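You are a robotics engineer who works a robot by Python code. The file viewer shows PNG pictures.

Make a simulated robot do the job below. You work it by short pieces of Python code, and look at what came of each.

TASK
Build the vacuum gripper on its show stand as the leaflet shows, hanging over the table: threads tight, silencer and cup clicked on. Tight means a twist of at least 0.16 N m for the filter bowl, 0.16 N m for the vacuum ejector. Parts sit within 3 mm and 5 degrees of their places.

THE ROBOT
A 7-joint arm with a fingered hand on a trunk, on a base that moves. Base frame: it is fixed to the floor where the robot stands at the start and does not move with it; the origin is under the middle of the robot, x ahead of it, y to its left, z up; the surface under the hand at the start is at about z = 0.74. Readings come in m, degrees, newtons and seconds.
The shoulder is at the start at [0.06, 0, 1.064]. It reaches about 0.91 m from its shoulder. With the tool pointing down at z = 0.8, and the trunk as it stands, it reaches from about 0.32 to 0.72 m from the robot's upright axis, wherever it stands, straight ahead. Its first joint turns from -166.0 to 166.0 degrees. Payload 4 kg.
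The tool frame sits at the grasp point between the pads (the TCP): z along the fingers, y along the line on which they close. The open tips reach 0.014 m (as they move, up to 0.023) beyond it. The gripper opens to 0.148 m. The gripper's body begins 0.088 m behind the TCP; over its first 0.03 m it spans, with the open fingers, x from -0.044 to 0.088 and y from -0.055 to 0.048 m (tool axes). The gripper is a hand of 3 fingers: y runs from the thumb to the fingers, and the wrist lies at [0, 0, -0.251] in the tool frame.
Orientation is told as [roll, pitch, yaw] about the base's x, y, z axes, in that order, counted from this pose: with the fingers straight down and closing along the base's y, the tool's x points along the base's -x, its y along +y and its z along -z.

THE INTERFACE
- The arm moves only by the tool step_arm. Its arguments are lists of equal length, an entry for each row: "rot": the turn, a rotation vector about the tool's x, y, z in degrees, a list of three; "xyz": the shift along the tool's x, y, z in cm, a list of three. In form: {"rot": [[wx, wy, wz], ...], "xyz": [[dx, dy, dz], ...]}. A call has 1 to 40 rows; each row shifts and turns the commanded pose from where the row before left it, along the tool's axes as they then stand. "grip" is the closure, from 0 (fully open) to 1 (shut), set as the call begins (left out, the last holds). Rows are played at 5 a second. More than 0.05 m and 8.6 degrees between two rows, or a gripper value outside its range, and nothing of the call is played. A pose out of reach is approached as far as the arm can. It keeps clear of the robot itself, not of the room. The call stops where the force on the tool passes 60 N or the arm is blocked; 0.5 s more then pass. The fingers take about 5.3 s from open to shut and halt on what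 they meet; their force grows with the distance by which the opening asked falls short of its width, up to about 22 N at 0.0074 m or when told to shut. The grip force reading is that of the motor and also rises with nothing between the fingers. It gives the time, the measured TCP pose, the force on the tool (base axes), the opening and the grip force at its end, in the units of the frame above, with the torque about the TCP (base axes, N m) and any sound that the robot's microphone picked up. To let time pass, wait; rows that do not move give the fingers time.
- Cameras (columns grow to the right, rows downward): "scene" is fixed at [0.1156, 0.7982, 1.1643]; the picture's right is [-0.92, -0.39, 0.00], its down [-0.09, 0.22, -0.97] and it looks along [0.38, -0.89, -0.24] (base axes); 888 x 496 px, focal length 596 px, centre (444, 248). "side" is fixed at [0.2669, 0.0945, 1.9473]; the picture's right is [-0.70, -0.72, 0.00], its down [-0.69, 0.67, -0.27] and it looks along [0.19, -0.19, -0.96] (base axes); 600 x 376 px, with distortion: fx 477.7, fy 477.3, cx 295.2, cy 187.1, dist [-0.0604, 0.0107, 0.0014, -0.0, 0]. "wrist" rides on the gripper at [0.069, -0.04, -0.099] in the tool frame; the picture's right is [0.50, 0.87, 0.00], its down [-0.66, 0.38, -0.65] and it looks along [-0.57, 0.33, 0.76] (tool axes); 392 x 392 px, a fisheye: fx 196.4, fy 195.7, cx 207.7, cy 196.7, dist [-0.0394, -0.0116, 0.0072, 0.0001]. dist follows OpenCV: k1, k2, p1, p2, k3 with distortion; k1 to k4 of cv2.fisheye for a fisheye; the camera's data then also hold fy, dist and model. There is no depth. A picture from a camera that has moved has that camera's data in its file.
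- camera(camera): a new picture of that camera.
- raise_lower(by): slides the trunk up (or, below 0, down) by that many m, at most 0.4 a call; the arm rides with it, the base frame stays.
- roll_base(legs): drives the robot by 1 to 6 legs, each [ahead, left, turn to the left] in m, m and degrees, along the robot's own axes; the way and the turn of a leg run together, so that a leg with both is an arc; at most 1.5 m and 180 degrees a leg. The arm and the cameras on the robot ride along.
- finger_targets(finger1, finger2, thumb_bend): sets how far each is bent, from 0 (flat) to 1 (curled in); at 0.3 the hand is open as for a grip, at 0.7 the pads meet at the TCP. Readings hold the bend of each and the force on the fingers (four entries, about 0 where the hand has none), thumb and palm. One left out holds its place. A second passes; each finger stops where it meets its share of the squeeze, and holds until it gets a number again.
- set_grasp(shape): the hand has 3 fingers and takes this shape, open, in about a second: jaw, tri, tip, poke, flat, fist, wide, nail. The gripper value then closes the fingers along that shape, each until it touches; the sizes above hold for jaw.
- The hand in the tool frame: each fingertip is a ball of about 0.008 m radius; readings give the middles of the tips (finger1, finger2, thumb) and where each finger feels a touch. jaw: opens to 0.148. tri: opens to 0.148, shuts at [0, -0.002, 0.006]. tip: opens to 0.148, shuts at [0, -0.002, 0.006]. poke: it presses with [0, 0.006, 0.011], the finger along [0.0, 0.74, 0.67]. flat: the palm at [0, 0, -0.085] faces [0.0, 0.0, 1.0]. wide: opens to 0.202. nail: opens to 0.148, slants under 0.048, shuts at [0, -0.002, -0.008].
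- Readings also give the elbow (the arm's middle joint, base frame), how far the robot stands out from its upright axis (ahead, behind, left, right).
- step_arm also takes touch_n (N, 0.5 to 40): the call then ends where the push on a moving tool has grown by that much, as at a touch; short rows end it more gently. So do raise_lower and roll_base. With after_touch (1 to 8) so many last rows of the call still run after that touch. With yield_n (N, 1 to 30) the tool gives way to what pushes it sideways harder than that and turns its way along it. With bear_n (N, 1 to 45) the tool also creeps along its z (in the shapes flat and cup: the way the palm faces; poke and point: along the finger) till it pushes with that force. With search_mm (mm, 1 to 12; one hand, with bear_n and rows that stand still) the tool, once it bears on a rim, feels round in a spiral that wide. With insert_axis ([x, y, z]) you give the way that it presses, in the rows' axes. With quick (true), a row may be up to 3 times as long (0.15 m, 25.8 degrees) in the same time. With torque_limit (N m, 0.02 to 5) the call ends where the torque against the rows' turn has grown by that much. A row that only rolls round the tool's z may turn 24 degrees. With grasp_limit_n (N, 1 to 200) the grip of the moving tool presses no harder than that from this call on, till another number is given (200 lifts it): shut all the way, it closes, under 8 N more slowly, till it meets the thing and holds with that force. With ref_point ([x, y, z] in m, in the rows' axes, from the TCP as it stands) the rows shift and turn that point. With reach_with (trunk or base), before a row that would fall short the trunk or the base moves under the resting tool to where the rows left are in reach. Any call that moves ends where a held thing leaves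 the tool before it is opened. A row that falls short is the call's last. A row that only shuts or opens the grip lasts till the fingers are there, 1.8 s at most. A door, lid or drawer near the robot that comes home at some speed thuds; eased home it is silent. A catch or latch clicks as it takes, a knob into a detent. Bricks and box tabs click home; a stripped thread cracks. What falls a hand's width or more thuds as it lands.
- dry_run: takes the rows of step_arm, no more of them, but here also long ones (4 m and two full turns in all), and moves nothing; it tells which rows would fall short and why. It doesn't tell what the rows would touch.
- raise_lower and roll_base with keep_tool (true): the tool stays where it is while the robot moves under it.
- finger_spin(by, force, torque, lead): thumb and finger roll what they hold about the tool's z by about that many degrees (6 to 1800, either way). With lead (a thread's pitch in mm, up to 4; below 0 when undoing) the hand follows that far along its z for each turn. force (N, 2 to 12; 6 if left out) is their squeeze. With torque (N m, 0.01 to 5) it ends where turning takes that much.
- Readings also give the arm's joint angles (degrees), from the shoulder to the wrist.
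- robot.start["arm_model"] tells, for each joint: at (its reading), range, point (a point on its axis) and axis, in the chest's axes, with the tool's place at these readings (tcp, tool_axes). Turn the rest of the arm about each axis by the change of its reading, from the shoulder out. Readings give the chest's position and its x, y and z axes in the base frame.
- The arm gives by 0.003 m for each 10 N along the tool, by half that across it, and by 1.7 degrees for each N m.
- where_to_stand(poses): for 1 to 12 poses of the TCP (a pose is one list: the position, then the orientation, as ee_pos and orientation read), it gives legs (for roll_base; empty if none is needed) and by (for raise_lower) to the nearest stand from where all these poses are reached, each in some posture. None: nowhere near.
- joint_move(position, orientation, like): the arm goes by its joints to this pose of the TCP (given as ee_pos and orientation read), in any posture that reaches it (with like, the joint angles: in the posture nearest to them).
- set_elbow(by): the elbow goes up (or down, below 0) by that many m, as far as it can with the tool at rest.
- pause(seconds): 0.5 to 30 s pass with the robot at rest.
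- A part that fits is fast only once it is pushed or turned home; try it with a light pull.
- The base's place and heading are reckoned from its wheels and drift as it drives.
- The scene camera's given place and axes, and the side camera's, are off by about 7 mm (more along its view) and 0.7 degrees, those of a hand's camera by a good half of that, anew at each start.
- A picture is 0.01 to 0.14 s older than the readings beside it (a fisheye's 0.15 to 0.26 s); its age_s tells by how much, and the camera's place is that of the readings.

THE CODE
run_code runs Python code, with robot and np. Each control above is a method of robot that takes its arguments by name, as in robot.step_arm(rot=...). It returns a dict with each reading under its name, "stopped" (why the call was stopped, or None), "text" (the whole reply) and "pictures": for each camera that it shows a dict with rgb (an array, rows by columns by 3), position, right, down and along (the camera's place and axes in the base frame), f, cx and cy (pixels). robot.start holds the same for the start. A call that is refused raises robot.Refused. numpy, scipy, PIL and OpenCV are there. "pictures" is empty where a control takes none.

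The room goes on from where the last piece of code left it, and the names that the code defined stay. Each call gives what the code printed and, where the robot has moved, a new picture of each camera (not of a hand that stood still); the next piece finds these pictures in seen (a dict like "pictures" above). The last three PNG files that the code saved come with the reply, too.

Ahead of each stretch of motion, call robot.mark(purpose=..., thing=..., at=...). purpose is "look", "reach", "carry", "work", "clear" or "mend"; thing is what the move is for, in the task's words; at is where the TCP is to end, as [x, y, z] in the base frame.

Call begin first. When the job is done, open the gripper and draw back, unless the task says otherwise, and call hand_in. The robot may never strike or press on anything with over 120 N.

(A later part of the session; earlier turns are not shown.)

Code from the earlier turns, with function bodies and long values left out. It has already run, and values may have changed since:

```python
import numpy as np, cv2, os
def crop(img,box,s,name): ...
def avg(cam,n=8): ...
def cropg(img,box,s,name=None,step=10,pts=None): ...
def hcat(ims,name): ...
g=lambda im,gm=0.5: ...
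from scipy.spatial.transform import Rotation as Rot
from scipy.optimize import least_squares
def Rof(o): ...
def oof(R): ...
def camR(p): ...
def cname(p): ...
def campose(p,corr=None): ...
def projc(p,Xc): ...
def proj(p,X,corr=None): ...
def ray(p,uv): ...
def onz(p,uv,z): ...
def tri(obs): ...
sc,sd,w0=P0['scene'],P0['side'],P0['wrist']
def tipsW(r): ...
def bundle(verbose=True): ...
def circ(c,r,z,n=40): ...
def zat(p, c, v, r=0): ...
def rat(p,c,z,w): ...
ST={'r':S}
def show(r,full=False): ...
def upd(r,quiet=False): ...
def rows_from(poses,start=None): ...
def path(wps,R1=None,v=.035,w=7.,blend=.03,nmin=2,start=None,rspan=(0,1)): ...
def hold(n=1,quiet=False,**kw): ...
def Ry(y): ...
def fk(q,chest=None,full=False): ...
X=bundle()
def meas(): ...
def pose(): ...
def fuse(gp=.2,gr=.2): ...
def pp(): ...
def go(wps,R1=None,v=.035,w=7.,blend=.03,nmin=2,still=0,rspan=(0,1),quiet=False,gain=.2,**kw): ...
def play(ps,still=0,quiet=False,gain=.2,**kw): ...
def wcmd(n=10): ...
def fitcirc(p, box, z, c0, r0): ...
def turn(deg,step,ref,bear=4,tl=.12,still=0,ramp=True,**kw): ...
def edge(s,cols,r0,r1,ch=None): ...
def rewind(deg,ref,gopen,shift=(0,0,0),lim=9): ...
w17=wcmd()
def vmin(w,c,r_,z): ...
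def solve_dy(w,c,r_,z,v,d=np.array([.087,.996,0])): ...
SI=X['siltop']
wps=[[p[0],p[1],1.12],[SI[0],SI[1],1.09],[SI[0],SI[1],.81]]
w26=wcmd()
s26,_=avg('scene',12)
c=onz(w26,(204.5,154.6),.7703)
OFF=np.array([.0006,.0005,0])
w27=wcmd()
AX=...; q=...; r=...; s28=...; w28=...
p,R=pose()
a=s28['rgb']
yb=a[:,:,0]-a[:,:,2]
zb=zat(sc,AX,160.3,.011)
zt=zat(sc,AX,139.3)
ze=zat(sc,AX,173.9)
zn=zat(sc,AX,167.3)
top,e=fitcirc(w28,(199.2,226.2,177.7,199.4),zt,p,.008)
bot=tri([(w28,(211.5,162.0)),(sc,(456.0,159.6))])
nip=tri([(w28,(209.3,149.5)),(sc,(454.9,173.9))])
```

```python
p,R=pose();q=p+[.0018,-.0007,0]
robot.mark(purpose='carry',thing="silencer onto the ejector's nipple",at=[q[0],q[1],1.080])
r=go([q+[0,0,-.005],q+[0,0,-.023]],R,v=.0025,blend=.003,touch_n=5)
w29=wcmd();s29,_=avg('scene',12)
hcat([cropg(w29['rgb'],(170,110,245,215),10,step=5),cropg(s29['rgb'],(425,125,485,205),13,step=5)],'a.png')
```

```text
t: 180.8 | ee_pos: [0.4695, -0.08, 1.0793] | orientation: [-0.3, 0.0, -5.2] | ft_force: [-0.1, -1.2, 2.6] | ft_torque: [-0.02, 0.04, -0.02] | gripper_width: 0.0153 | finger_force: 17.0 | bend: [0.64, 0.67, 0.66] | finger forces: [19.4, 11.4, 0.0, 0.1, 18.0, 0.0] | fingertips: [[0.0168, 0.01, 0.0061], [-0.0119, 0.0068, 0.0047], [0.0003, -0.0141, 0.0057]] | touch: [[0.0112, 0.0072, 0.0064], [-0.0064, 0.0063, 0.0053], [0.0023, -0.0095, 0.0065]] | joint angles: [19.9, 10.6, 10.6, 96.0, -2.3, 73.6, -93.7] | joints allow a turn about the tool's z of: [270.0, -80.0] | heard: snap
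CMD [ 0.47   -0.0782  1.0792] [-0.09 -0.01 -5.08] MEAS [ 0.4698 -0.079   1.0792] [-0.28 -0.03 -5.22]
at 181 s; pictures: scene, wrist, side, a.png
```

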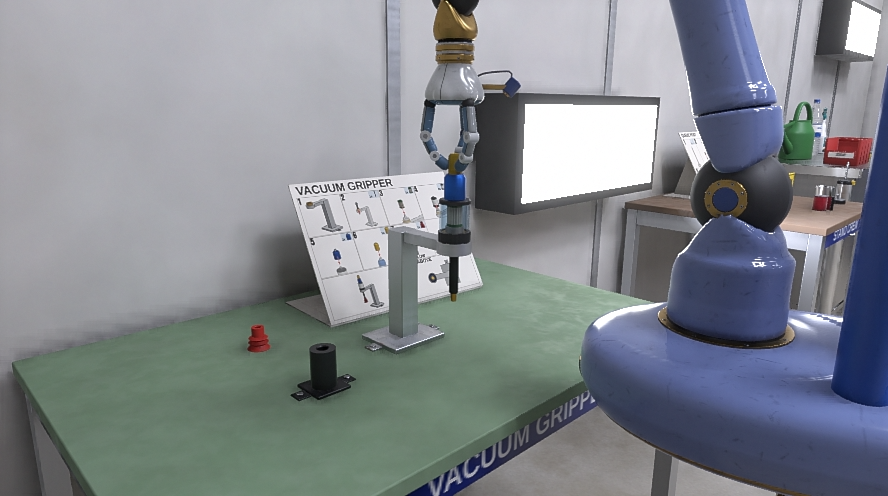

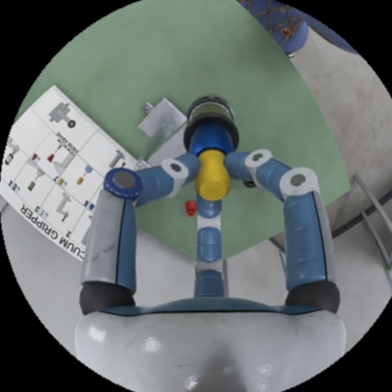

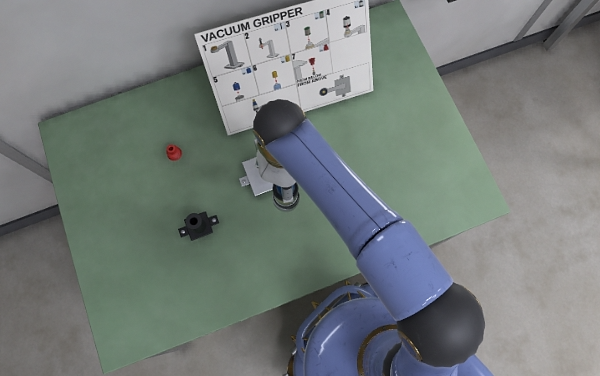

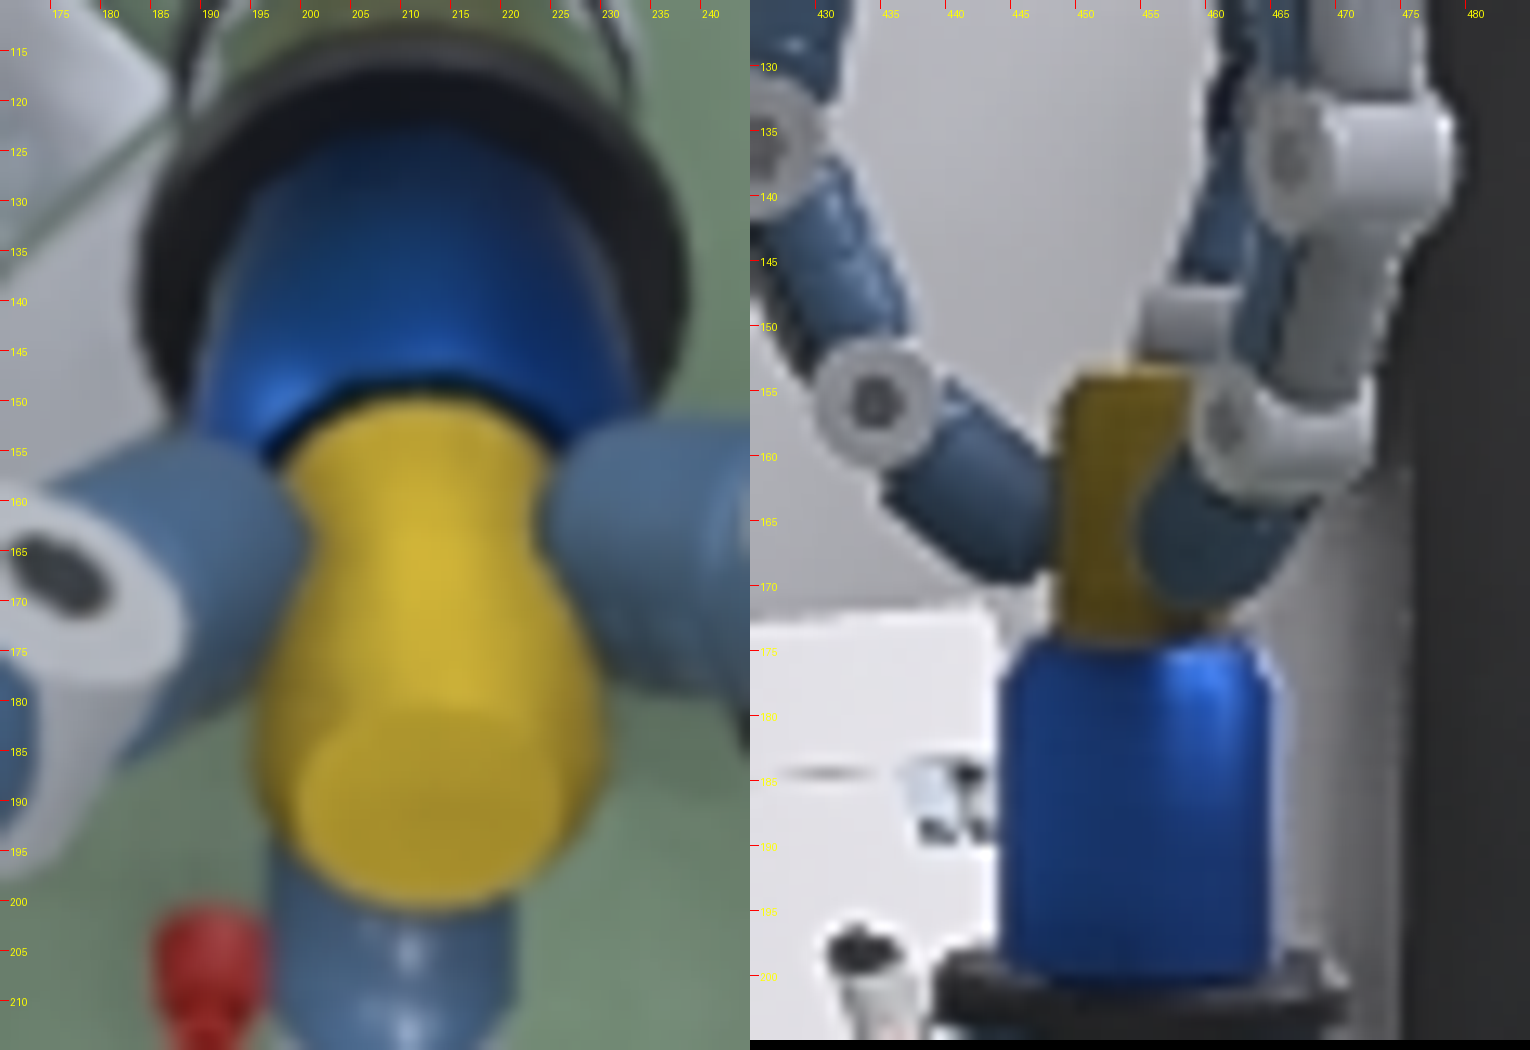

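```python
p,R=pose()
robot.mark(purpose='work',thing='silencer: light pull check',at=(p+[0,0,.002]).tolist())
r=go([p+[0,-.0002,.002]],R,nmin=2,still=3)
s30,_=avg('scene',12)
hcat([cropg(s29['rgb'],(430,140,480,190),13,step=5),cropg(s30['rgb'],(430,140,480,190),13,step=5)],'a.png')
cropg(g(s26['rgb']*1.3,.7),(238,318,280,358),24,'b.png',step=5)
hcat([cropg(g(w17['rgb']*1.3,.7),(0,150,36,195),18,step=5),cropg(s28['rgb'],(410,40,530,170),7,step=10)],'c.png')
```

```text
t: 182.3 | ee_pos: [0.4696, -0.0797, 1.0798] | orientation: [-0.1, 0.1, -5.2] | ft_force: [-1.4, 0.4, -1.1] | mean force: [-0.9, -0.46, -0.76] | ft_torque: [0.04, 0.04, -0.01] | gripper_width: 0.0153 | finger_force: 11.9 | bend: [0.64, 0.67, 0.66] | finger forces: [15.1, 7.7, 0.1, 0.0, 12.5, 0.0] | fingertips: [[0.0168, 0.01, 0.0061], [-0.0116, 0.0069, 0.0064], [-0.0001, -0.0155, 0.005]] | touch: [[0.0111, 0.0076, 0.0053], [-0.0073, 0.0052, 0.0053], [0.0011, -0.0107, 0.0054]] | joint angles: [19.9, 10.6, 10.6, 95.9, -2.3, 73.7, -93.7] | joints allow a turn about the tool's z of: [270.0, -80.0]
CMD [ 0.47   -0.0785  1.0809] [-0.1  -0.   -5.11] MEAS [ 0.4698 -0.0786  1.0797] [-0.17  0.03 -5.22]
at 182 s; pictures: scene, wrist, side, a.png, b.png, c.png
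```

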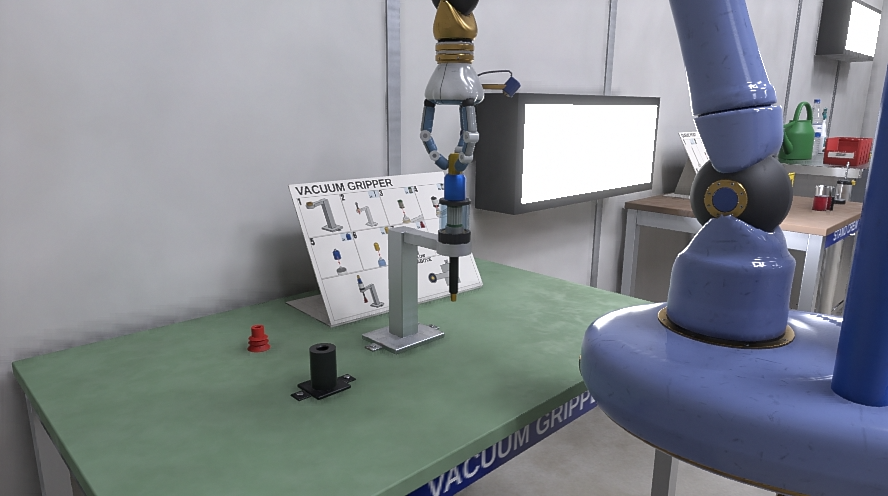

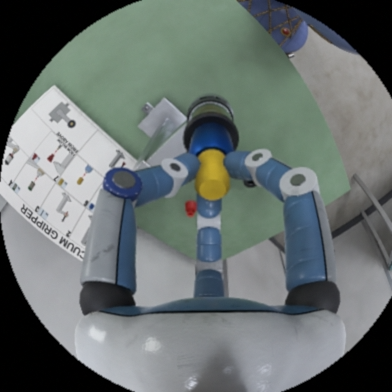

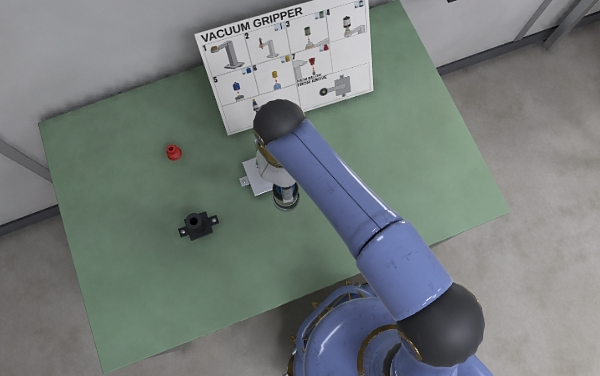

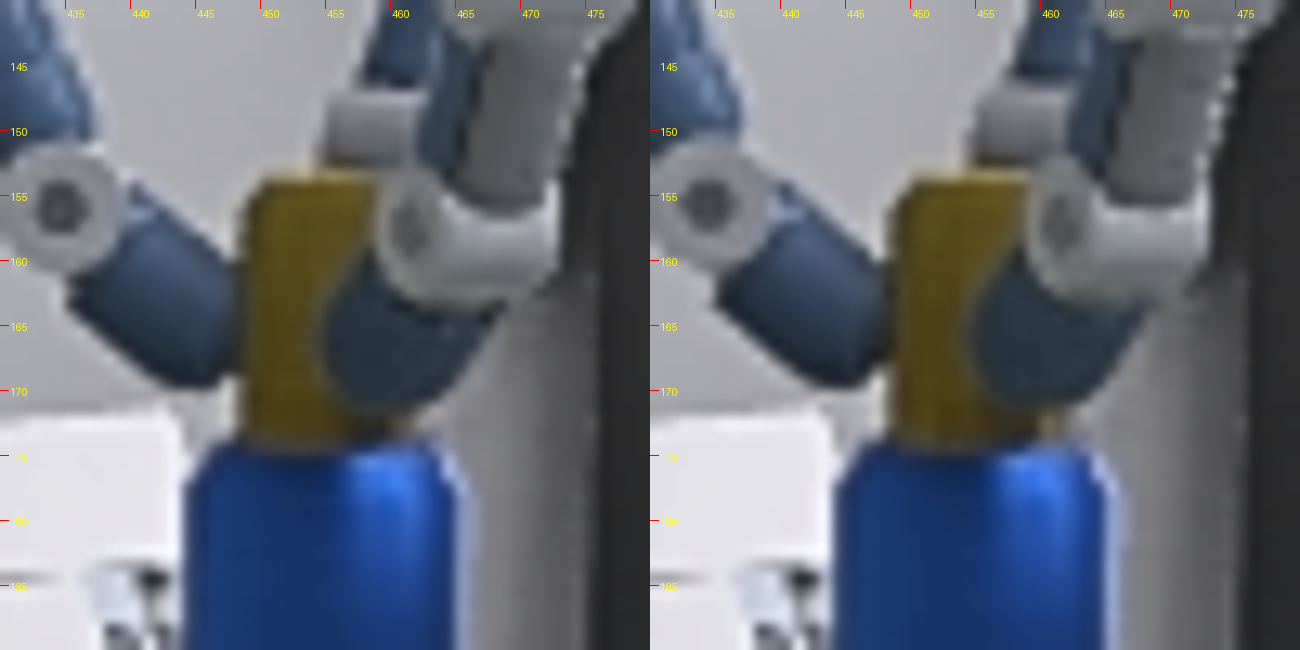

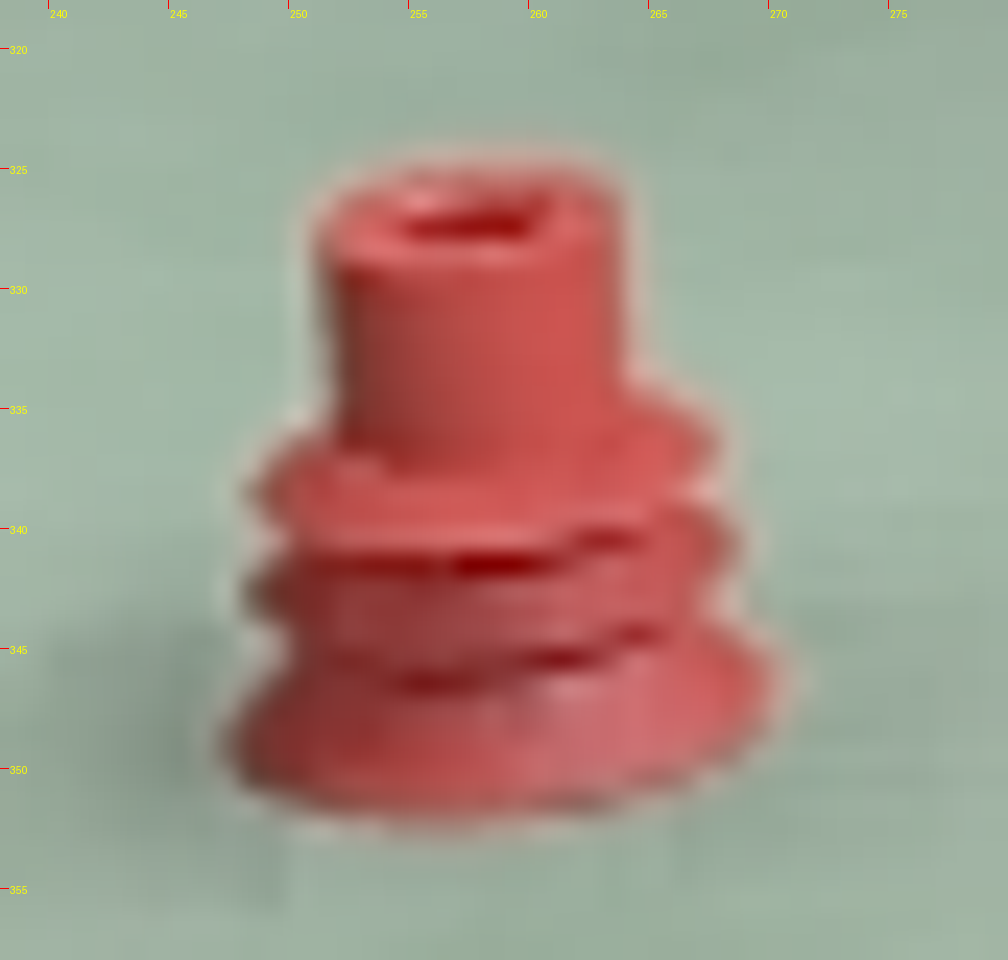

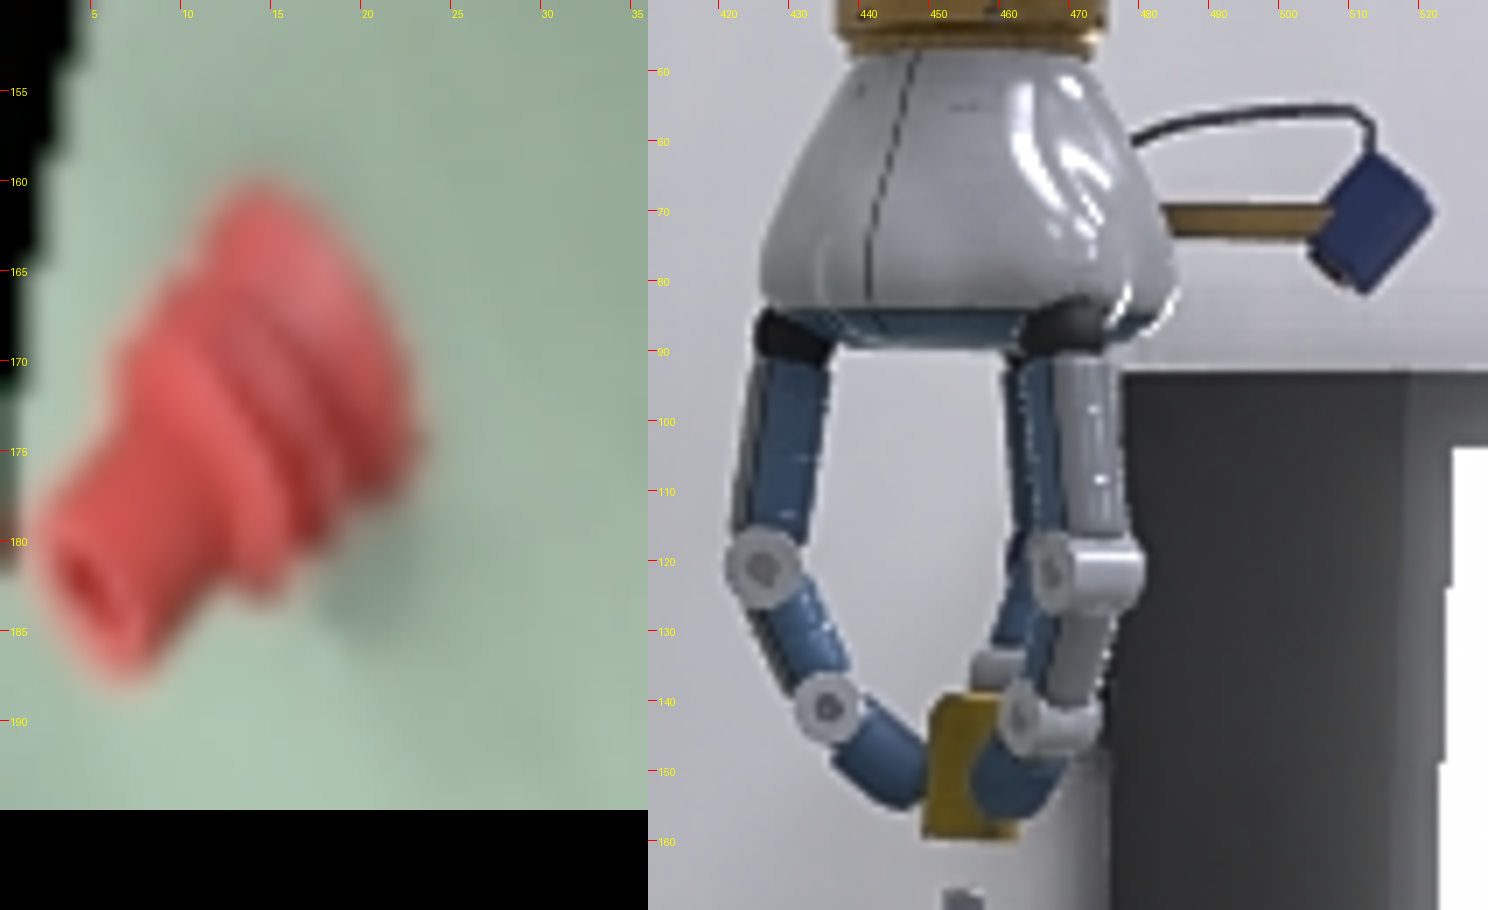

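```python
def finger_pts(r,ang):
    rr=[.008,.013,.041,.082]
    k1=(np.interp(r,rr,[.043,.046,.064,.070]),np.interp(r,rr,[-.037,-.038,-.045,-.052]))
    k2=(np.interp(r,rr,[.027,.031,.056,.080]),np.interp(r,rr,[-.006,-.007,-.011,-.016]))
    P=np.array([(.038,-.096),k1,k2,(r,.006)]);o=[]
    for a,b in zip(P[:-1],P[1:]):
        for t in np.linspace(0,1,8): o.append(a+t*(b-a))
    o=np.array(o);a=np.radians(ang);return np.c_[o[:,0]*np.cos(a),o[:,0]*np.sin(a),o[:,1]]
def hand(r1,r2,rt):
    body=np.concatenate([circ([0,0],r_,z,24) for r_,z in ((.03,-.086),(.046,-.092),(.048,-.105),(.04,-.13),(.032,-.16),(.032,-.2))])
    u=np.array([.866,-.5,0]);v=np.array([.5,.866,0])
    cam=np.array([u*a+v*b+[0,0,z] for a,z in ((.078,-.105),(.091,-.095),(.107,-.114),(.093,-.131),(.06,-.11)) for b in (-.014,0,.014)])
    return {'f1':(finger_pts(r1,30),.0085),'f2':(finger_pts(r2,150),.0085),'th':(finger_pts(rt,-90),.0085),'body':(body,0),'cam':(cam,0),'wrist':(np.array([[0,0,-.251]]),.045)}
def dcyl(P,c,r_,z0,z1):
    a=np.hypot(P[:,0]-c[0],P[:,1]-c[1])-r_;b=np.maximum(z0-P[:,2],P[:,2]-z1)
    return np.hypot(np.maximum(a,0),np.maximum(b,0))+np.minimum(np.maximum(a,b),0)
POST=(X['ss1']+X['ss2'])/2
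def env(P):
    return {'table':P[:,2]-.74,'holder':dcyl(P,[.608,.103],.02,.7,.806),'stack':dcyl(P,AX,.0287,.9287,1.016),'top':dcyl(P,AX,.0175,1.0,1.09),'stem':dcyl(P,AX,.0075,.858,.93),'post':dcyl(P,POST,.026,.7,.96),
     'arm':np.min([dcyl(P,AX+(POST-AX)*t,.017,.9287,.95) for t in np.linspace(0,1,12)],0)}
def clear(p,R,H,n=4):
    o=[]
    for k,(P,r_) in H.items():
        for e,d in env(p+P@R.T).items(): o.append((round((d.min()-r_)*1000,1).item(),k,e))
    return sorted(o)[:n]
def Rs(th,psi,roll=0): return Rof([0,-th,psi])@Rot.from_rotvec([0,0,np.radians(roll)]).as_matrix()
G=np.array([0,-.012,.006]);CUP=X['cuptop']
H=hand(.008,.008,.03)
for th in (46,50,54,58):
    R=Rs(th,-42);print(th,'pick',clear(np.r_[CUP[:2],.775]-R@G,R,hand(.008,.008,.045)))
    R=Rs(th,-122);print('   seat',clear(np.r_[AX[:2],.856]-R@G,R,H,6))
p,R=pose()
Rp=Rs(52,-42);Rq=Rs(52,-122);tp=np.r_[CUP[:2],.775]-Rp@G;tq=np.r_[AX[:2],.828]-Rq@G
ps1=path([[p[0],p[1],1.15],[.68,.03,1.10],tp+[0,0,.16],tp],Rp,blend=.06,rspan=(.1,.8))
ps2=path([tp+[0,0,.10],[.53,.02,.875],tq+[.018,.03,0],tq],Rq,blend=.05,rspan=(.12,.85),start=(tp,Rp))
for ps in (ps1[3:],ps2): print(len(ps),min(clear(a,b,H,1)[0] for a,b in ps))
rot,xyz=rows_from(ps1[::2]+[ps1[-1]]+ps2[::2]+[ps2[-1],(tq+[0,0,.03],Rq)]);print(len(rot),robot.dry_run(rot=rot,xyz=xyz)['text'])
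```

```text
46 pick [(18.0, 'f1', 'table'), (26.5, 'th', 'table'), (31.5, 'f2', 'table'), (36.1, 'cam', 'holder')]
   seat [(-6.9, 'f2', 'arm'), (0.7, 'f2', 'stem'), (1.7, 'f2', 'stack'), (2.2, 'th', 'stem'), (3.1, 'f1', 'stem'), (10.9, 'body', 'stack')]
50 pick [(16.3, 'f1', 'table'), (26.5, 'th', 'table'), (31.8, 'f2', 'table'), (32.5, 'cam', 'holder')]
   seat [(-1.9, 'f2', 'arm'), (0.6, 'f2', 'stem'), (2.2, 'th', 'stem'), (3.2, 'f1', 'stem'), (4.5, 'f2', 'stack'), (17.8, 'body', 'stack')]
54 pick [(14.6, 'f1', 'table'), (24.9, 'cam', 'table'), (26.5, 'th', 'table'), (30.8, 'cam', 'holder')]
   seat [(0.5, 'f2', 'stem'), (0.9, 'f2', 'arm'), (2.2, 'th', 'stem'), (3.3, 'f1', 'stem'), (7.8, 'f2', 'stack'), (24.5, 'body', 'stack')]
58 pick [(13.0, 'f1', 'table'), (14.1, 'cam', 'table'), (26.5, 'th', 'table'), (29.8, 'cam', 'holder')]
   seat [(0.4, 'f2', 'stem'), (2.2, 'th', 'stem'), (3.4, 'f1', 'stem'), (5.1, 'f2', 'arm'), (10.5, 'f2', 'stack'), (30.9, 'body', 'stack')]
22 (15.5, 'f1', 'table')
21 (9.6, 'f2', 'stem')
27 every row is in reach
fingertips at the last pose, as now bent (base frame): [[0.491, -0.08, 0.846], [0.479, -0.093, 0.868], [0.464, -0.075, 0.858]]
at 182 s; pictures: scene, wrist, side
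```

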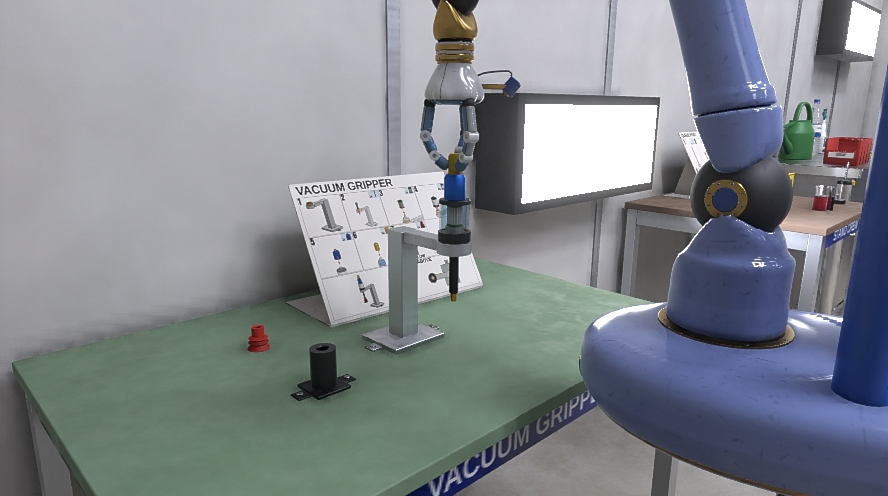

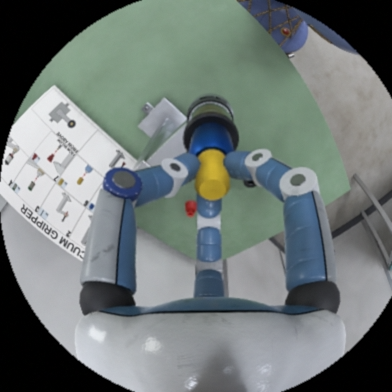

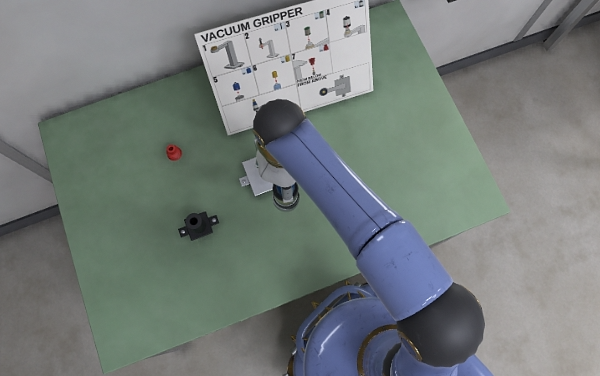

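```python
for th in (52,55):
  for psi in (-30,-42,-60,-80):
    R=Rs(th,psi);print(th,psi,[c for c in clear(np.r_[AX[:2],.855]-R@G,R,H,6) if c[2]!='stem'])
p,R=pose()
Rp=Rs(54,-42);Rq=Rs(54,-32);tp=np.r_[CUP[:2],.775]-Rp@G;tq=np.r_[AX[:2],.828]-Rq@G
ps1=path([[p[0],p[1],1.15],[.68,.03,1.10],tp+[0,0,.16],tp],Rp,blend=.06,rspan=(.1,.8))
ps2=path([tp+[0,0,.10],[.50,.03,.875],tq+[-.012,.045,0],tq],Rq,blend=.05,rspan=(.12,.85),start=(tp,Rp))
for ps in (ps1[3:],ps2): print(len(ps),[clear(a,b,H,1)[0] for a,b in ps])
rot,xyz=rows_from(ps1[::2]+[ps1[-1]]+ps2[::2]+[ps2[-1],(tq+[0,0,.03],Rq)]);print(len(rot),robot.dry_run(rot=rot,xyz=xyz)['text'])
def ik(p,R,q0):
    def res(q):
        a,A=fk(q);return np.r_[(a-p)*1000,np.degrees(Rot.from_matrix(A@R.T).as_rotvec())*3,(q-q0)*.02]
    return least_squares(res,q0).x
q=np.array(ST['r']['joint angles'])
for a,b in (ps1+ps2)[::2]:
    q=ik(a,b,q);_,_,J=fk(q,full=True)
    P=np.concatenate([np.linspace(J[i],J[j],12) for i,j in ((1,3),(3,4),(4,5))])
    print(q.round(0),min((round(d.min()-.06,3).item(),e) for e,d in env(P).items()))
```

```text
52 -30 [(6.6, 'f2', 'stack'), (16.0, 'f2', 'arm'), (21.2, 'body', 'stack')]
52 -42 [(6.6, 'f2', 'stack'), (16.0, 'f2', 'arm'), (21.2, 'body', 'stack')]
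52 -60 [(6.6, 'f2', 'stack'), (15.6, 'f2', 'arm'), (21.2, 'body', 'stack')]
52 -80 [(6.6, 'f2', 'stack'), (12.0, 'f2', 'arm'), (21.2, 'body', 'stack')]
55 -30 [(9.2, 'f2', 'stack'), (17.9, 'f2', 'arm'), (26.1, 'body', 'stack')]
55 -42 [(9.2, 'f2', 'stack'), (17.9, 'f2', 'arm'), (26.1, 'body', 'stack')]
55 -60 [(9.2, 'f2', 'stack'), (17.3, 'f2', 'arm'), (26.1, 'body', 'stack')]
55 -80 [(9.2, 'f2', 'stack'), (13.9, 'f2', 'arm'), (26.1, 'body', 'stack')]
22 [(20.2, 'f1', 'top'), (35.0, 'f1', 'top'), (42.8, 'th', 'top'), (57.9, 'th', 'top'), (81.3, 'th', 'top'), (104.9, 'th', 'top'), (111.6, 'cam', 'top'), (118.9, 'cam', 'top'), (125.2, 'cam', 'top'), (136.1, 'cam', 'top'), (153.2, 'cam', 'stack'), (156.4, 'th', 'post'), (158.9, 'th', 'post'), (139.7, 'cam', 'holder'), (100.0, 'cam', 'holder'), (69.8, 'cam', 'holder'), (47.9, 'cam', 'holder'), (36.4, 'cam', 'holder'), (34.2, 'cam', 'holder'), (25.6, 'f1', 'table'), (17.4, 'f1', 'table'), (14.6, 'f1', 'table')]
20 [(18.0, 'f1', 'table'), (28.0, 'f1', 'table'), (34.5, 'cam', 'holder'), (39.5, 'cam', 'holder'), (50.7, 'cam', 'holder'), (57.2, 'cam', 'holder'), (58.1, 'cam', 'holder'), (58.6, 'cam', 'holder'), (57.9, 'f1', 'holder'), (52.9, 'f1', 'holder'), (54.1, 'f1', 'holder'), (59.9, 'th', 'stack'), (49.7, 'th', 'stack'), (48.8, 'th', 'stack'), (36.4, 'th', 'stem'), (27.3, 'th', 'stem'), (23.6, 'th', 'stem'), (18.3, 'f2', 'stem'), (11.7, 'f2', 'stem'), (9.8, 'f2', 'stem')]
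26 would fall short: row 23, 24, 25, 26 (row 23: joint 4 at its end (1 is at the shoulder); short by 0.009 m and 0.0 degrees; the last pose is in reach with the trunk moved by 0.05 m; with reach_with the robot looks for a place from which the rows are in reach)
fingertips at the last pose, as now bent (base frame): [[0.471, -0.053, 0.845], [0.483, -0.064, 0.868], [0.466, -0.079, 0.858]]
[ 20.  10.  11.  96.  -2.  74. -94.] (0.184, 'top')
[ 20.  10.  11.  92.  -2.  78. -94.] (0.206, 'top')
[ 18.  12.  11.  84.  -3.  84. -92.] (0.24, 'top')
[ 12.  16.  12.  80.  -7.  77. -79.] (0.235, 'top')
[  4.  21.  11.  76. -14.  69. -66.] (0.227, 'top')
[ -4.  29.   7.  71. -22.  63. -53.] (0.217, 'top')
[-11.  36.   2.  68. -30.  55. -39.] (0.192, 'top')
[-17.  46.  -6.  66. -37.  47. -23.] (0.167, 'top')
[-22.  58. -15.  59. -43.  43.  -8.] (0.155, 'top')
[-25.  68. -21.  54. -46.  40.   5.] (0.149, 'top')
[-25.  75. -22.  51. -47.  38.   9.] (0.115, 'holder')
[-25.  80. -22.  48. -47.  38.  11.] (0.084, 'holder')
[-25.  81. -22.  47. -47.  38.  12.] (0.074, 'holder')
[-25.  79. -22.  48. -47.  38.  11.] (0.086, 'holder')
[-25.  74. -22.  52. -46.  39.   9.] (0.124, 'holder')
[-31.  62. -26.  70. -50.  33.  13.] (0.162, 'holder')
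[-43.  57. -37.  92. -56.  22.  26.] (0.159, 'stack')
[-60.  58. -53. 109. -57.   9.  36.] (0.141, 'stack')
[-76.  64. -66. 123. -51.  -4.  38.] (0.144, 'stack')
[-87.  71. -71. 137. -44. -15.  37.] (0.16, 'stack')
[-89.  84. -70. 146. -32. -30.  34.] (0.154, 'stack')
[-83.  90. -70. 147. -28. -39.  31.] (0.13, 'stack')
[-81.  91. -70. 147. -27. -42.  30.] (0.119, 'stack')
at 182 s; pictures: scene, wrist, side
```

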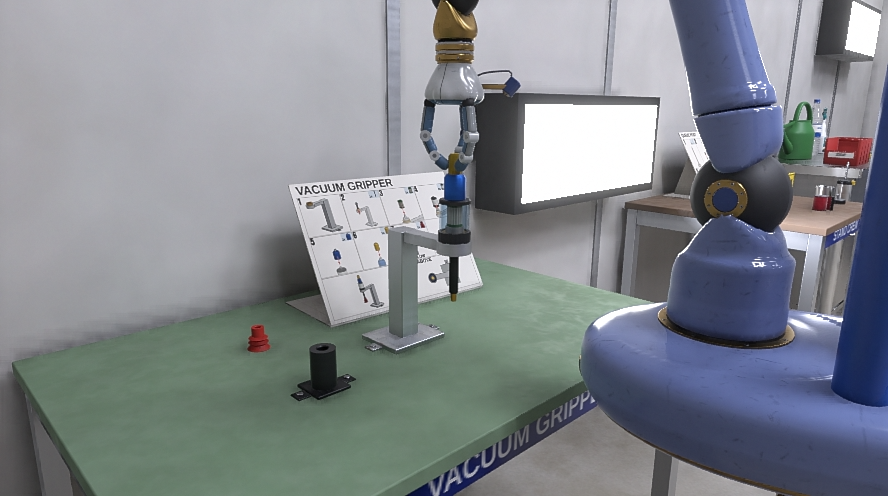

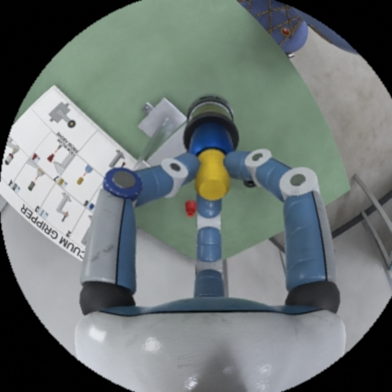

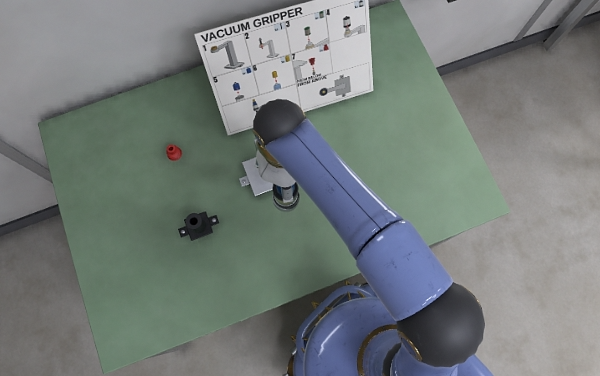

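```python
p,R=pose()
Rp=Rs(54,-42);Rq=Rs(54,-85);tp=np.r_[CUP[:2],.775]-Rp@G;tq=np.r_[AX[:2],.828]-Rq@G
hov=tp+Rp@[0,.006,0]+[0,0,.035]
wps=[[p[0],p[1],1.16],[.68,.03,1.10],hov+[0,0,.12],hov]
ps1=path(wps,Rp,blend=.06,rspan=(.1,.85))
ps2=path([tp+[0,0,.10],[.52,.02,.875],tq+[0,.04,0],tq],Rq,blend=.05,rspan=(.12,.85),start=(tp,Rp))
rot,xyz=rows_from(ps1[::2]+[(tp,Rp)]+ps2[::2]+[ps2[-1],(tq+[0,0,.03],Rq)]);t=robot.dry_run(rot=rot,xyz=xyz)['text'];print(t)
print([c for c in clear(np.r_[AX[:2],.855]-Rq@G,Rq,H,6) if c[2]!='stem'],min(clear(a,b,H,1)[0] for a,b in ps2))
if t.startswith('every row'):
    robot.mark(purpose='clear',thing='silencer',at=p.tolist())
    hold(1,grip=.72,quiet=True);fuse(.2,.3)
    robot.mark(purpose='reach',thing='suction cup',at=tp.tolist())
    r=go(wps,Rp,blend=.06,rspan=(.1,.85),grasp_limit_n=11)
    r=upd(robot.finger_targets(finger1=.70,finger2=.70,thumb_bend=.52))
```

```text
every row is in reach
fingertips at the last pose, as now bent (base frame): [[0.488, -0.065, 0.845], [0.487, -0.082, 0.868], [0.464, -0.077, 0.858]]
[(8.3, 'f2', 'stack'), (12.2, 'f2', 'arm'), (24.5, 'body', 'stack')] (9.8, 'f2', 'stem')
t: 188.8 | ee_pos: [0.808, 0.038, 0.8143] | orientation: [0.2, -54.1, -42.1] | ft_force: [0.9, 0.2, 0.0] | ft_torque: [0.01, 0.01, 0.0] | gripper_width: 0.0411 | finger_force: 0.2 | bend: [0.58, 0.59, 0.59] | finger forces: [0.0, 0.0, 0.0, 0.0, 0.0, 0.0] | fingertips: [[0.0251, 0.0153, 0.0061], [-0.0256, 0.0138, 0.0051], [0.0005, -0.0288, 0.0057]] | joint angles: [-24.1, 76.4, -19.2, 49.2, -49.1, 39.9, 10.3] | joints allow a turn about the tool's z of: [200.0, -190.0]
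CMD [0.8105 0.0371 0.8137] [  0.04 -54.05 -42.03] MEAS [0.8089 0.038  0.8145] [  0.21 -54.23 -42.13]
t: 190.0 | ee_pos: [0.8079, 0.0379, 0.8144] | orientation: [0.2, -54.1, -42.1] | ft_force: [-0.3, 0.6, 0.6] | mean force: [0.01, 0.24, -0.06] | ft_torque: [-0.01, -0.01, 0.04] | gripper_width: 0.0386 | finger_force: 0.0 | bend: [0.63, 0.64, 0.52] | finger forces: [0.1, 0.0, 0.0, 0.0, 0.0, 0.0] | fingertips: [[0.0156, 0.0093, 0.0078], [-0.0149, 0.0073, 0.0084], [-0.0005, -0.0419, 0.006]] | joint angles: [-24.1, 76.4, -19.2, 49.3, -49.1, 39.8, 10.3]
at 190 s; pictures: scene, wrist, side
```

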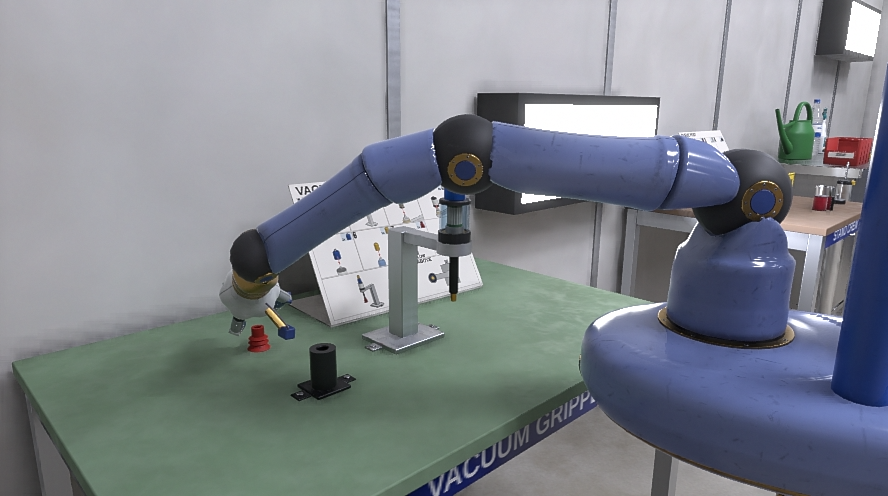

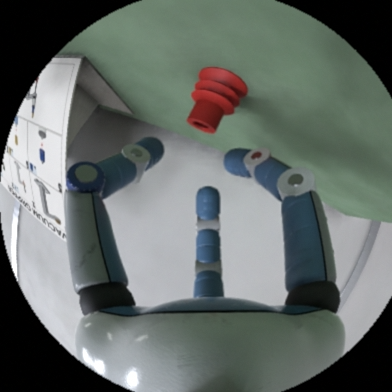

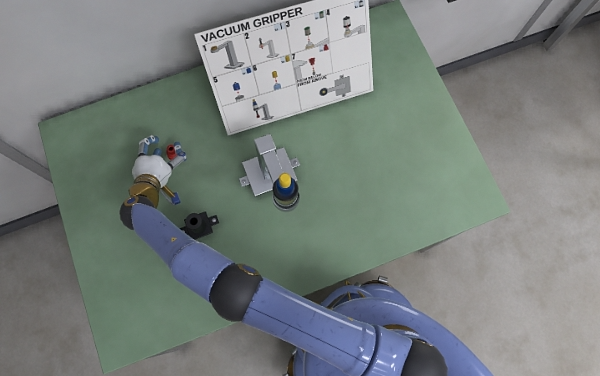

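```python
d=robot.dry_run(rot=[[0,0,0]],xyz=[[0,0,0]]);print(d['text'],d.keys())
print(tipsW(ST['r']))
w31=wcmd();s31,_=avg('scene',12);d31,_=avg('side',12)
def cupmodel(c,z0=.7395,A=np.eye(3)):
    P=np.concatenate([circ([0,0],r_,z,n) for r_,z,n in ((.02,0,40),(.0175,.012,30),(.017,.020,30),(.0105,.024,20),(.0105,.041,24),(.005,.041,12))])
    return P@A.T+[c[0],c[1],z0]
p,R=pose();TT=p+np.array(ST['r']['fingertips'])@R.T
cropg(g(w31['rgb']*1.2,.8),(135,55,275,215),7,'a.png',step=5,pts=proj(w31,np.r_[cupmodel(CUP),TT]))
hcat([cropg(d31['rgb'],(125,125,195,190),11,step=5,pts=proj(d31,np.r_[TT,[CUP]])),cropg(s31['rgb'],(215,280,300,360),8,step=5,pts=proj(s31,np.r_[TT,[CUP]]))],'b.png')
```

```text
every row is in reach
fingertips at the last pose, as now bent (base frame): [[0.814, 0.047, 0.796], [0.827, 0.034, 0.822], [0.786, 0.003, 0.811]] dict_keys(['stopped', 'text', 'every row is in reach', 'fingertips at the last pose, as now bent (base frame)', 'pictures'])
[[0.812  0.0467 0.7972]
 [0.8243 0.0329 0.8216]
 [0.7837 0.0033 0.8112]]
at 190 s; pictures: scene, wrist, side, a.png, b.png
```

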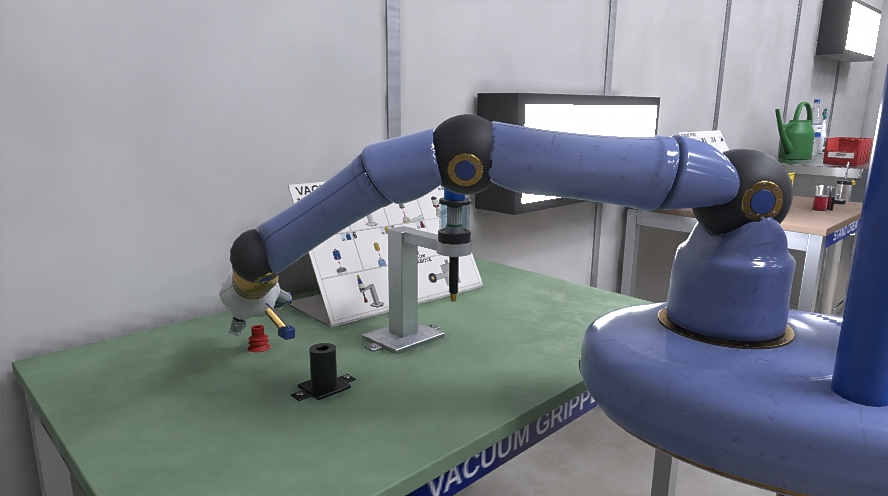

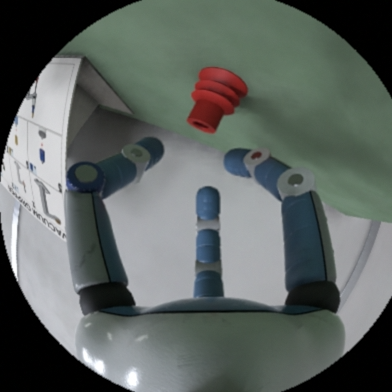

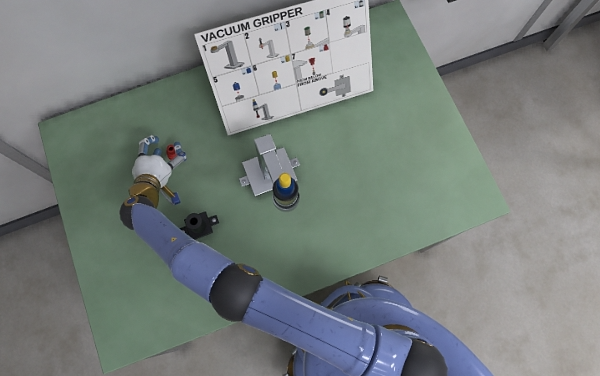

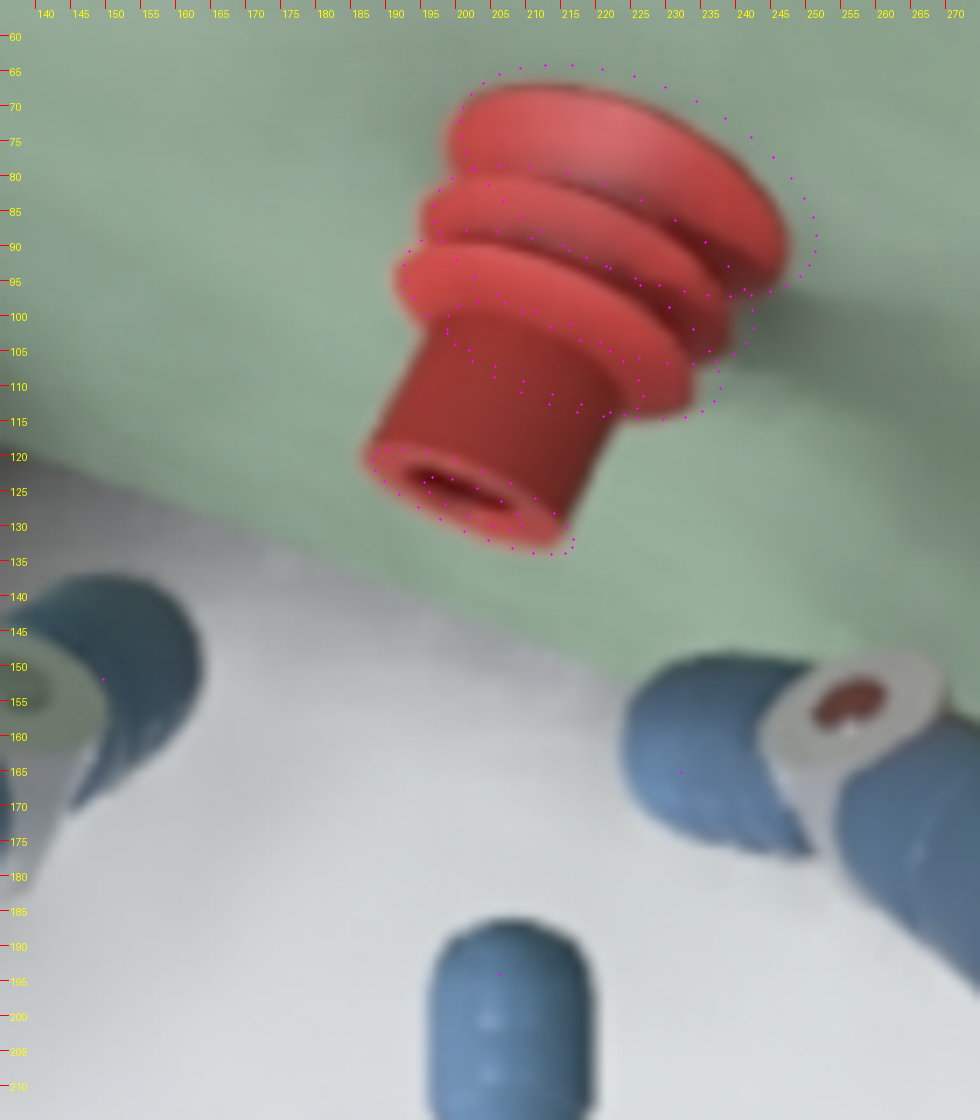

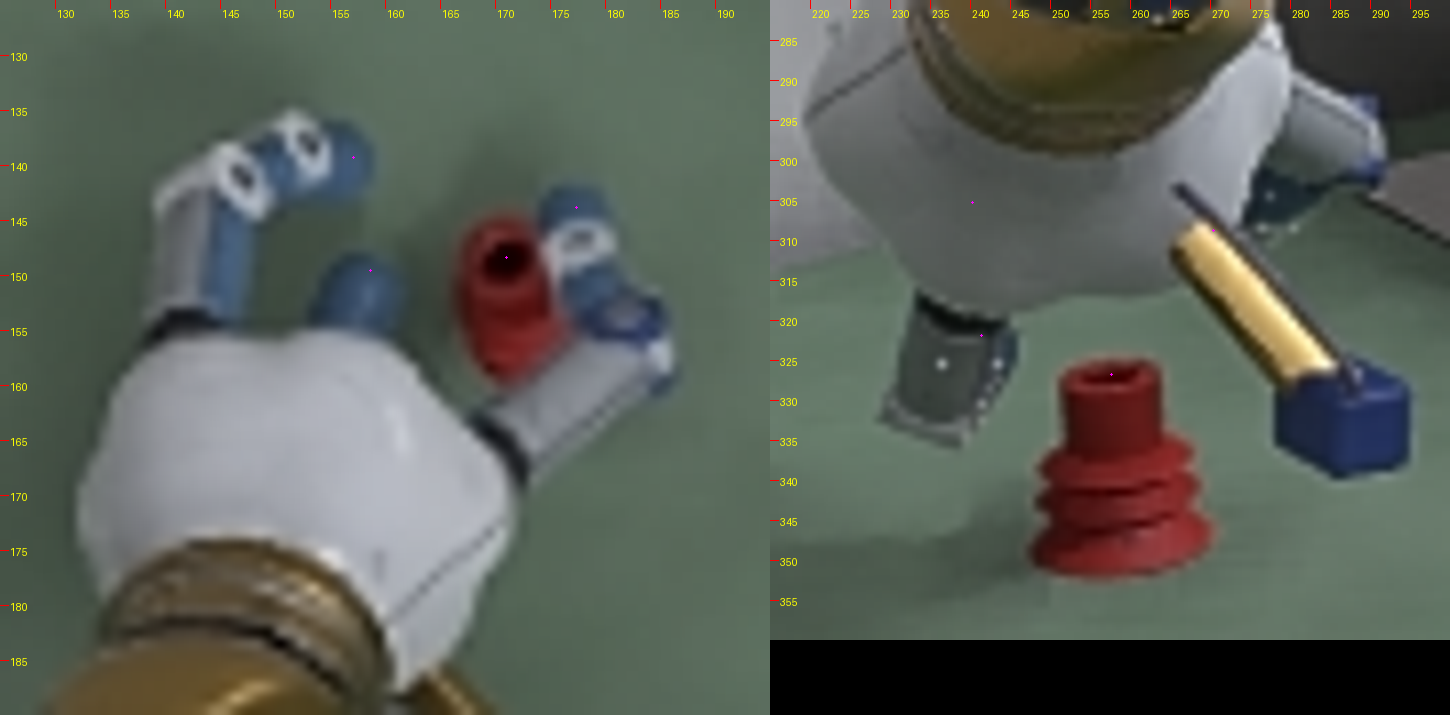

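```python
from scipy.ndimage import map_coordinates,gaussian_filter
def redness(img):
    a=np.asarray(img,float);return (a[...,0]-a[...,1])/(a[...,0]+a[...,1]+10)
def outline(w,box,thr=.2,s=4):
    x0,y0,x1,y1=box;m=cv2.resize(redness(w['rgb'][y0:y1,x0:x1]),None,fx=s,fy=s,interpolation=cv2.INTER_CUBIC)>thr
    cs,_=cv2.findContours(m.astype(np.uint8),cv2.RETR_EXTERNAL,cv2.CHAIN_APPROX_NONE)
    c=max(cs,key=len)[:,0].astype(float);return (c+.5)/s+[x0,y0]
PROF=np.array([(.020,0),(.0198,.0015),(.014,.008),(.0175,.012),(.013,.016),(.017,.020),(.0105,.024),(.0105,.041)])
def sil_res(rays,c,a,prof):
    t,D=rays;s0=(c+a*.02-t)@D.T
    P=t+D[:,None,:]*(s0[:,None]+np.linspace(-.03,.03,201))[:,:,None]-c
    z=P@a;r_=np.linalg.norm(P-z[...,None]*a,axis=2)
    poly=np.r_[[(-.05,0)],prof,[(-.05,prof[-1,1])]];d=np.full(z.shape,1.)
    for u,v in zip(poly[:-1],poly[1:]):
        e=v-u;k=np.clip(((r_-u[0])*e[0]+(z-u[1])*e[1])/(e@e),0,1);d=np.minimum(d,np.hypot(r_-u[0]-k*e[0],z-u[1]-k*e[1]))
    ins=(z>0)&(z<prof[-1,1])&(r_<np.interp(z,prof[:,1],prof[:,0]))
    return np.where(ins,-d,d).min(1)*1000
def mkrays(w,pts):
    o=[ray(w,q) for q in pts];return o[0][0],np.array([d for _,d in o])
ow=outline(w31,(175,58,260,142))[::6];osc=outline(s26,(240,318,278,358))[::5]
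rw,rs=mkrays(w31,ow),mkrays(sc,osc);Z=np.array([0,0,1.])
def res(x):
    pr=PROF+x[6:].reshape(-1,2);pr[0,1]=0
    return np.r_[sil_res(rw,x[:3],Z,pr)/.25,sil_res(rs,x[3:6],Z,pr)/.7,(x[3:5]-CUP[:2])/.0015,(x[:3]-x[3:6])/.002,x[6:]/.001]
s=least_squares(res,np.r_[CUP[:2],.7395,CUP[:2],.7395,np.zeros(16)],x_scale=.001,diff_step=None,loss='soft_l1')
PR=PROF+s.x[6:].reshape(-1,2);PR[0,1]=0;C0=s.x[:3];print(C0,s.x[3:6],PR*1000,np.abs(s.fun).mean())
```

```text
[0.8034 0.018  0.74  ] [0.8029 0.0197 0.74  ] [[21.0424  0.    ]
 [18.062   0.0901]
 [13.9986  8.1345]
 [17.352  12.053 ]
 [12.774  16.0955]
 [16.2748 19.9167]
 [10.1287 24.3726]
 [10.1714 39.8428]] 0.26615586241845174
at 190 s; pictures: none, as the robot has not moved
```

```python
tp=np.r_[C0[:2],.7750]-Rp@G
robot.mark(purpose='reach',thing='suction cup',at=tp.tolist())
r=go([tp+Rp@[0,.0055,0]+[0,0,.001]],Rp,v=.009,touch_n=4)
w32=wcmd();p,R=pose();TT=p+np.array(r['fingertips'])@R.T;print(TT-C0)
cropg(g(w32['rgb']*1.2,.8),(135,85,275,215),8,'a.png',step=5,pts=proj(w32,np.r_[cupmodel(C0),TT]))
```

```text
t: 191.9 | ee_pos: [0.8098, 0.035, 0.779] | orientation: [0.2, -54.1, -42.1] | ft_force: [-0.1, -0.2, -1.3] | ft_torque: [0.01, 0.01, -0.01] | gripper_width: 0.0311 | finger_force: 0.1 | bend: [0.7, 0.7, 0.52] | finger forces: [0.1, 0.0, 0.1, 0.0, 0.0, 0.0] | fingertips: [[0.0089, 0.0033, 0.0056], [-0.0068, 0.003, 0.0059], [-0.0005, -0.0419, 0.006]] | joint angles: [-23.2, 81.7, -19.5, 44.6, -49.0, 39.8, 11.5] | joints allow a turn about the tool's z of: [190.0, -190.0]
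CMD [0.8114 0.0346 0.7796] [  0.06 -54.03 -42.05] MEAS [0.8109 0.0356 0.7798] [  0.3  -54.16 -42.24]
[[ 0.0097  0.0194  0.0291]
 [ 0.0165  0.0129  0.0416]
 [-0.0162 -0.0181  0.0364]]
at 192 s; pictures: scene, wrist, side, a.png
```

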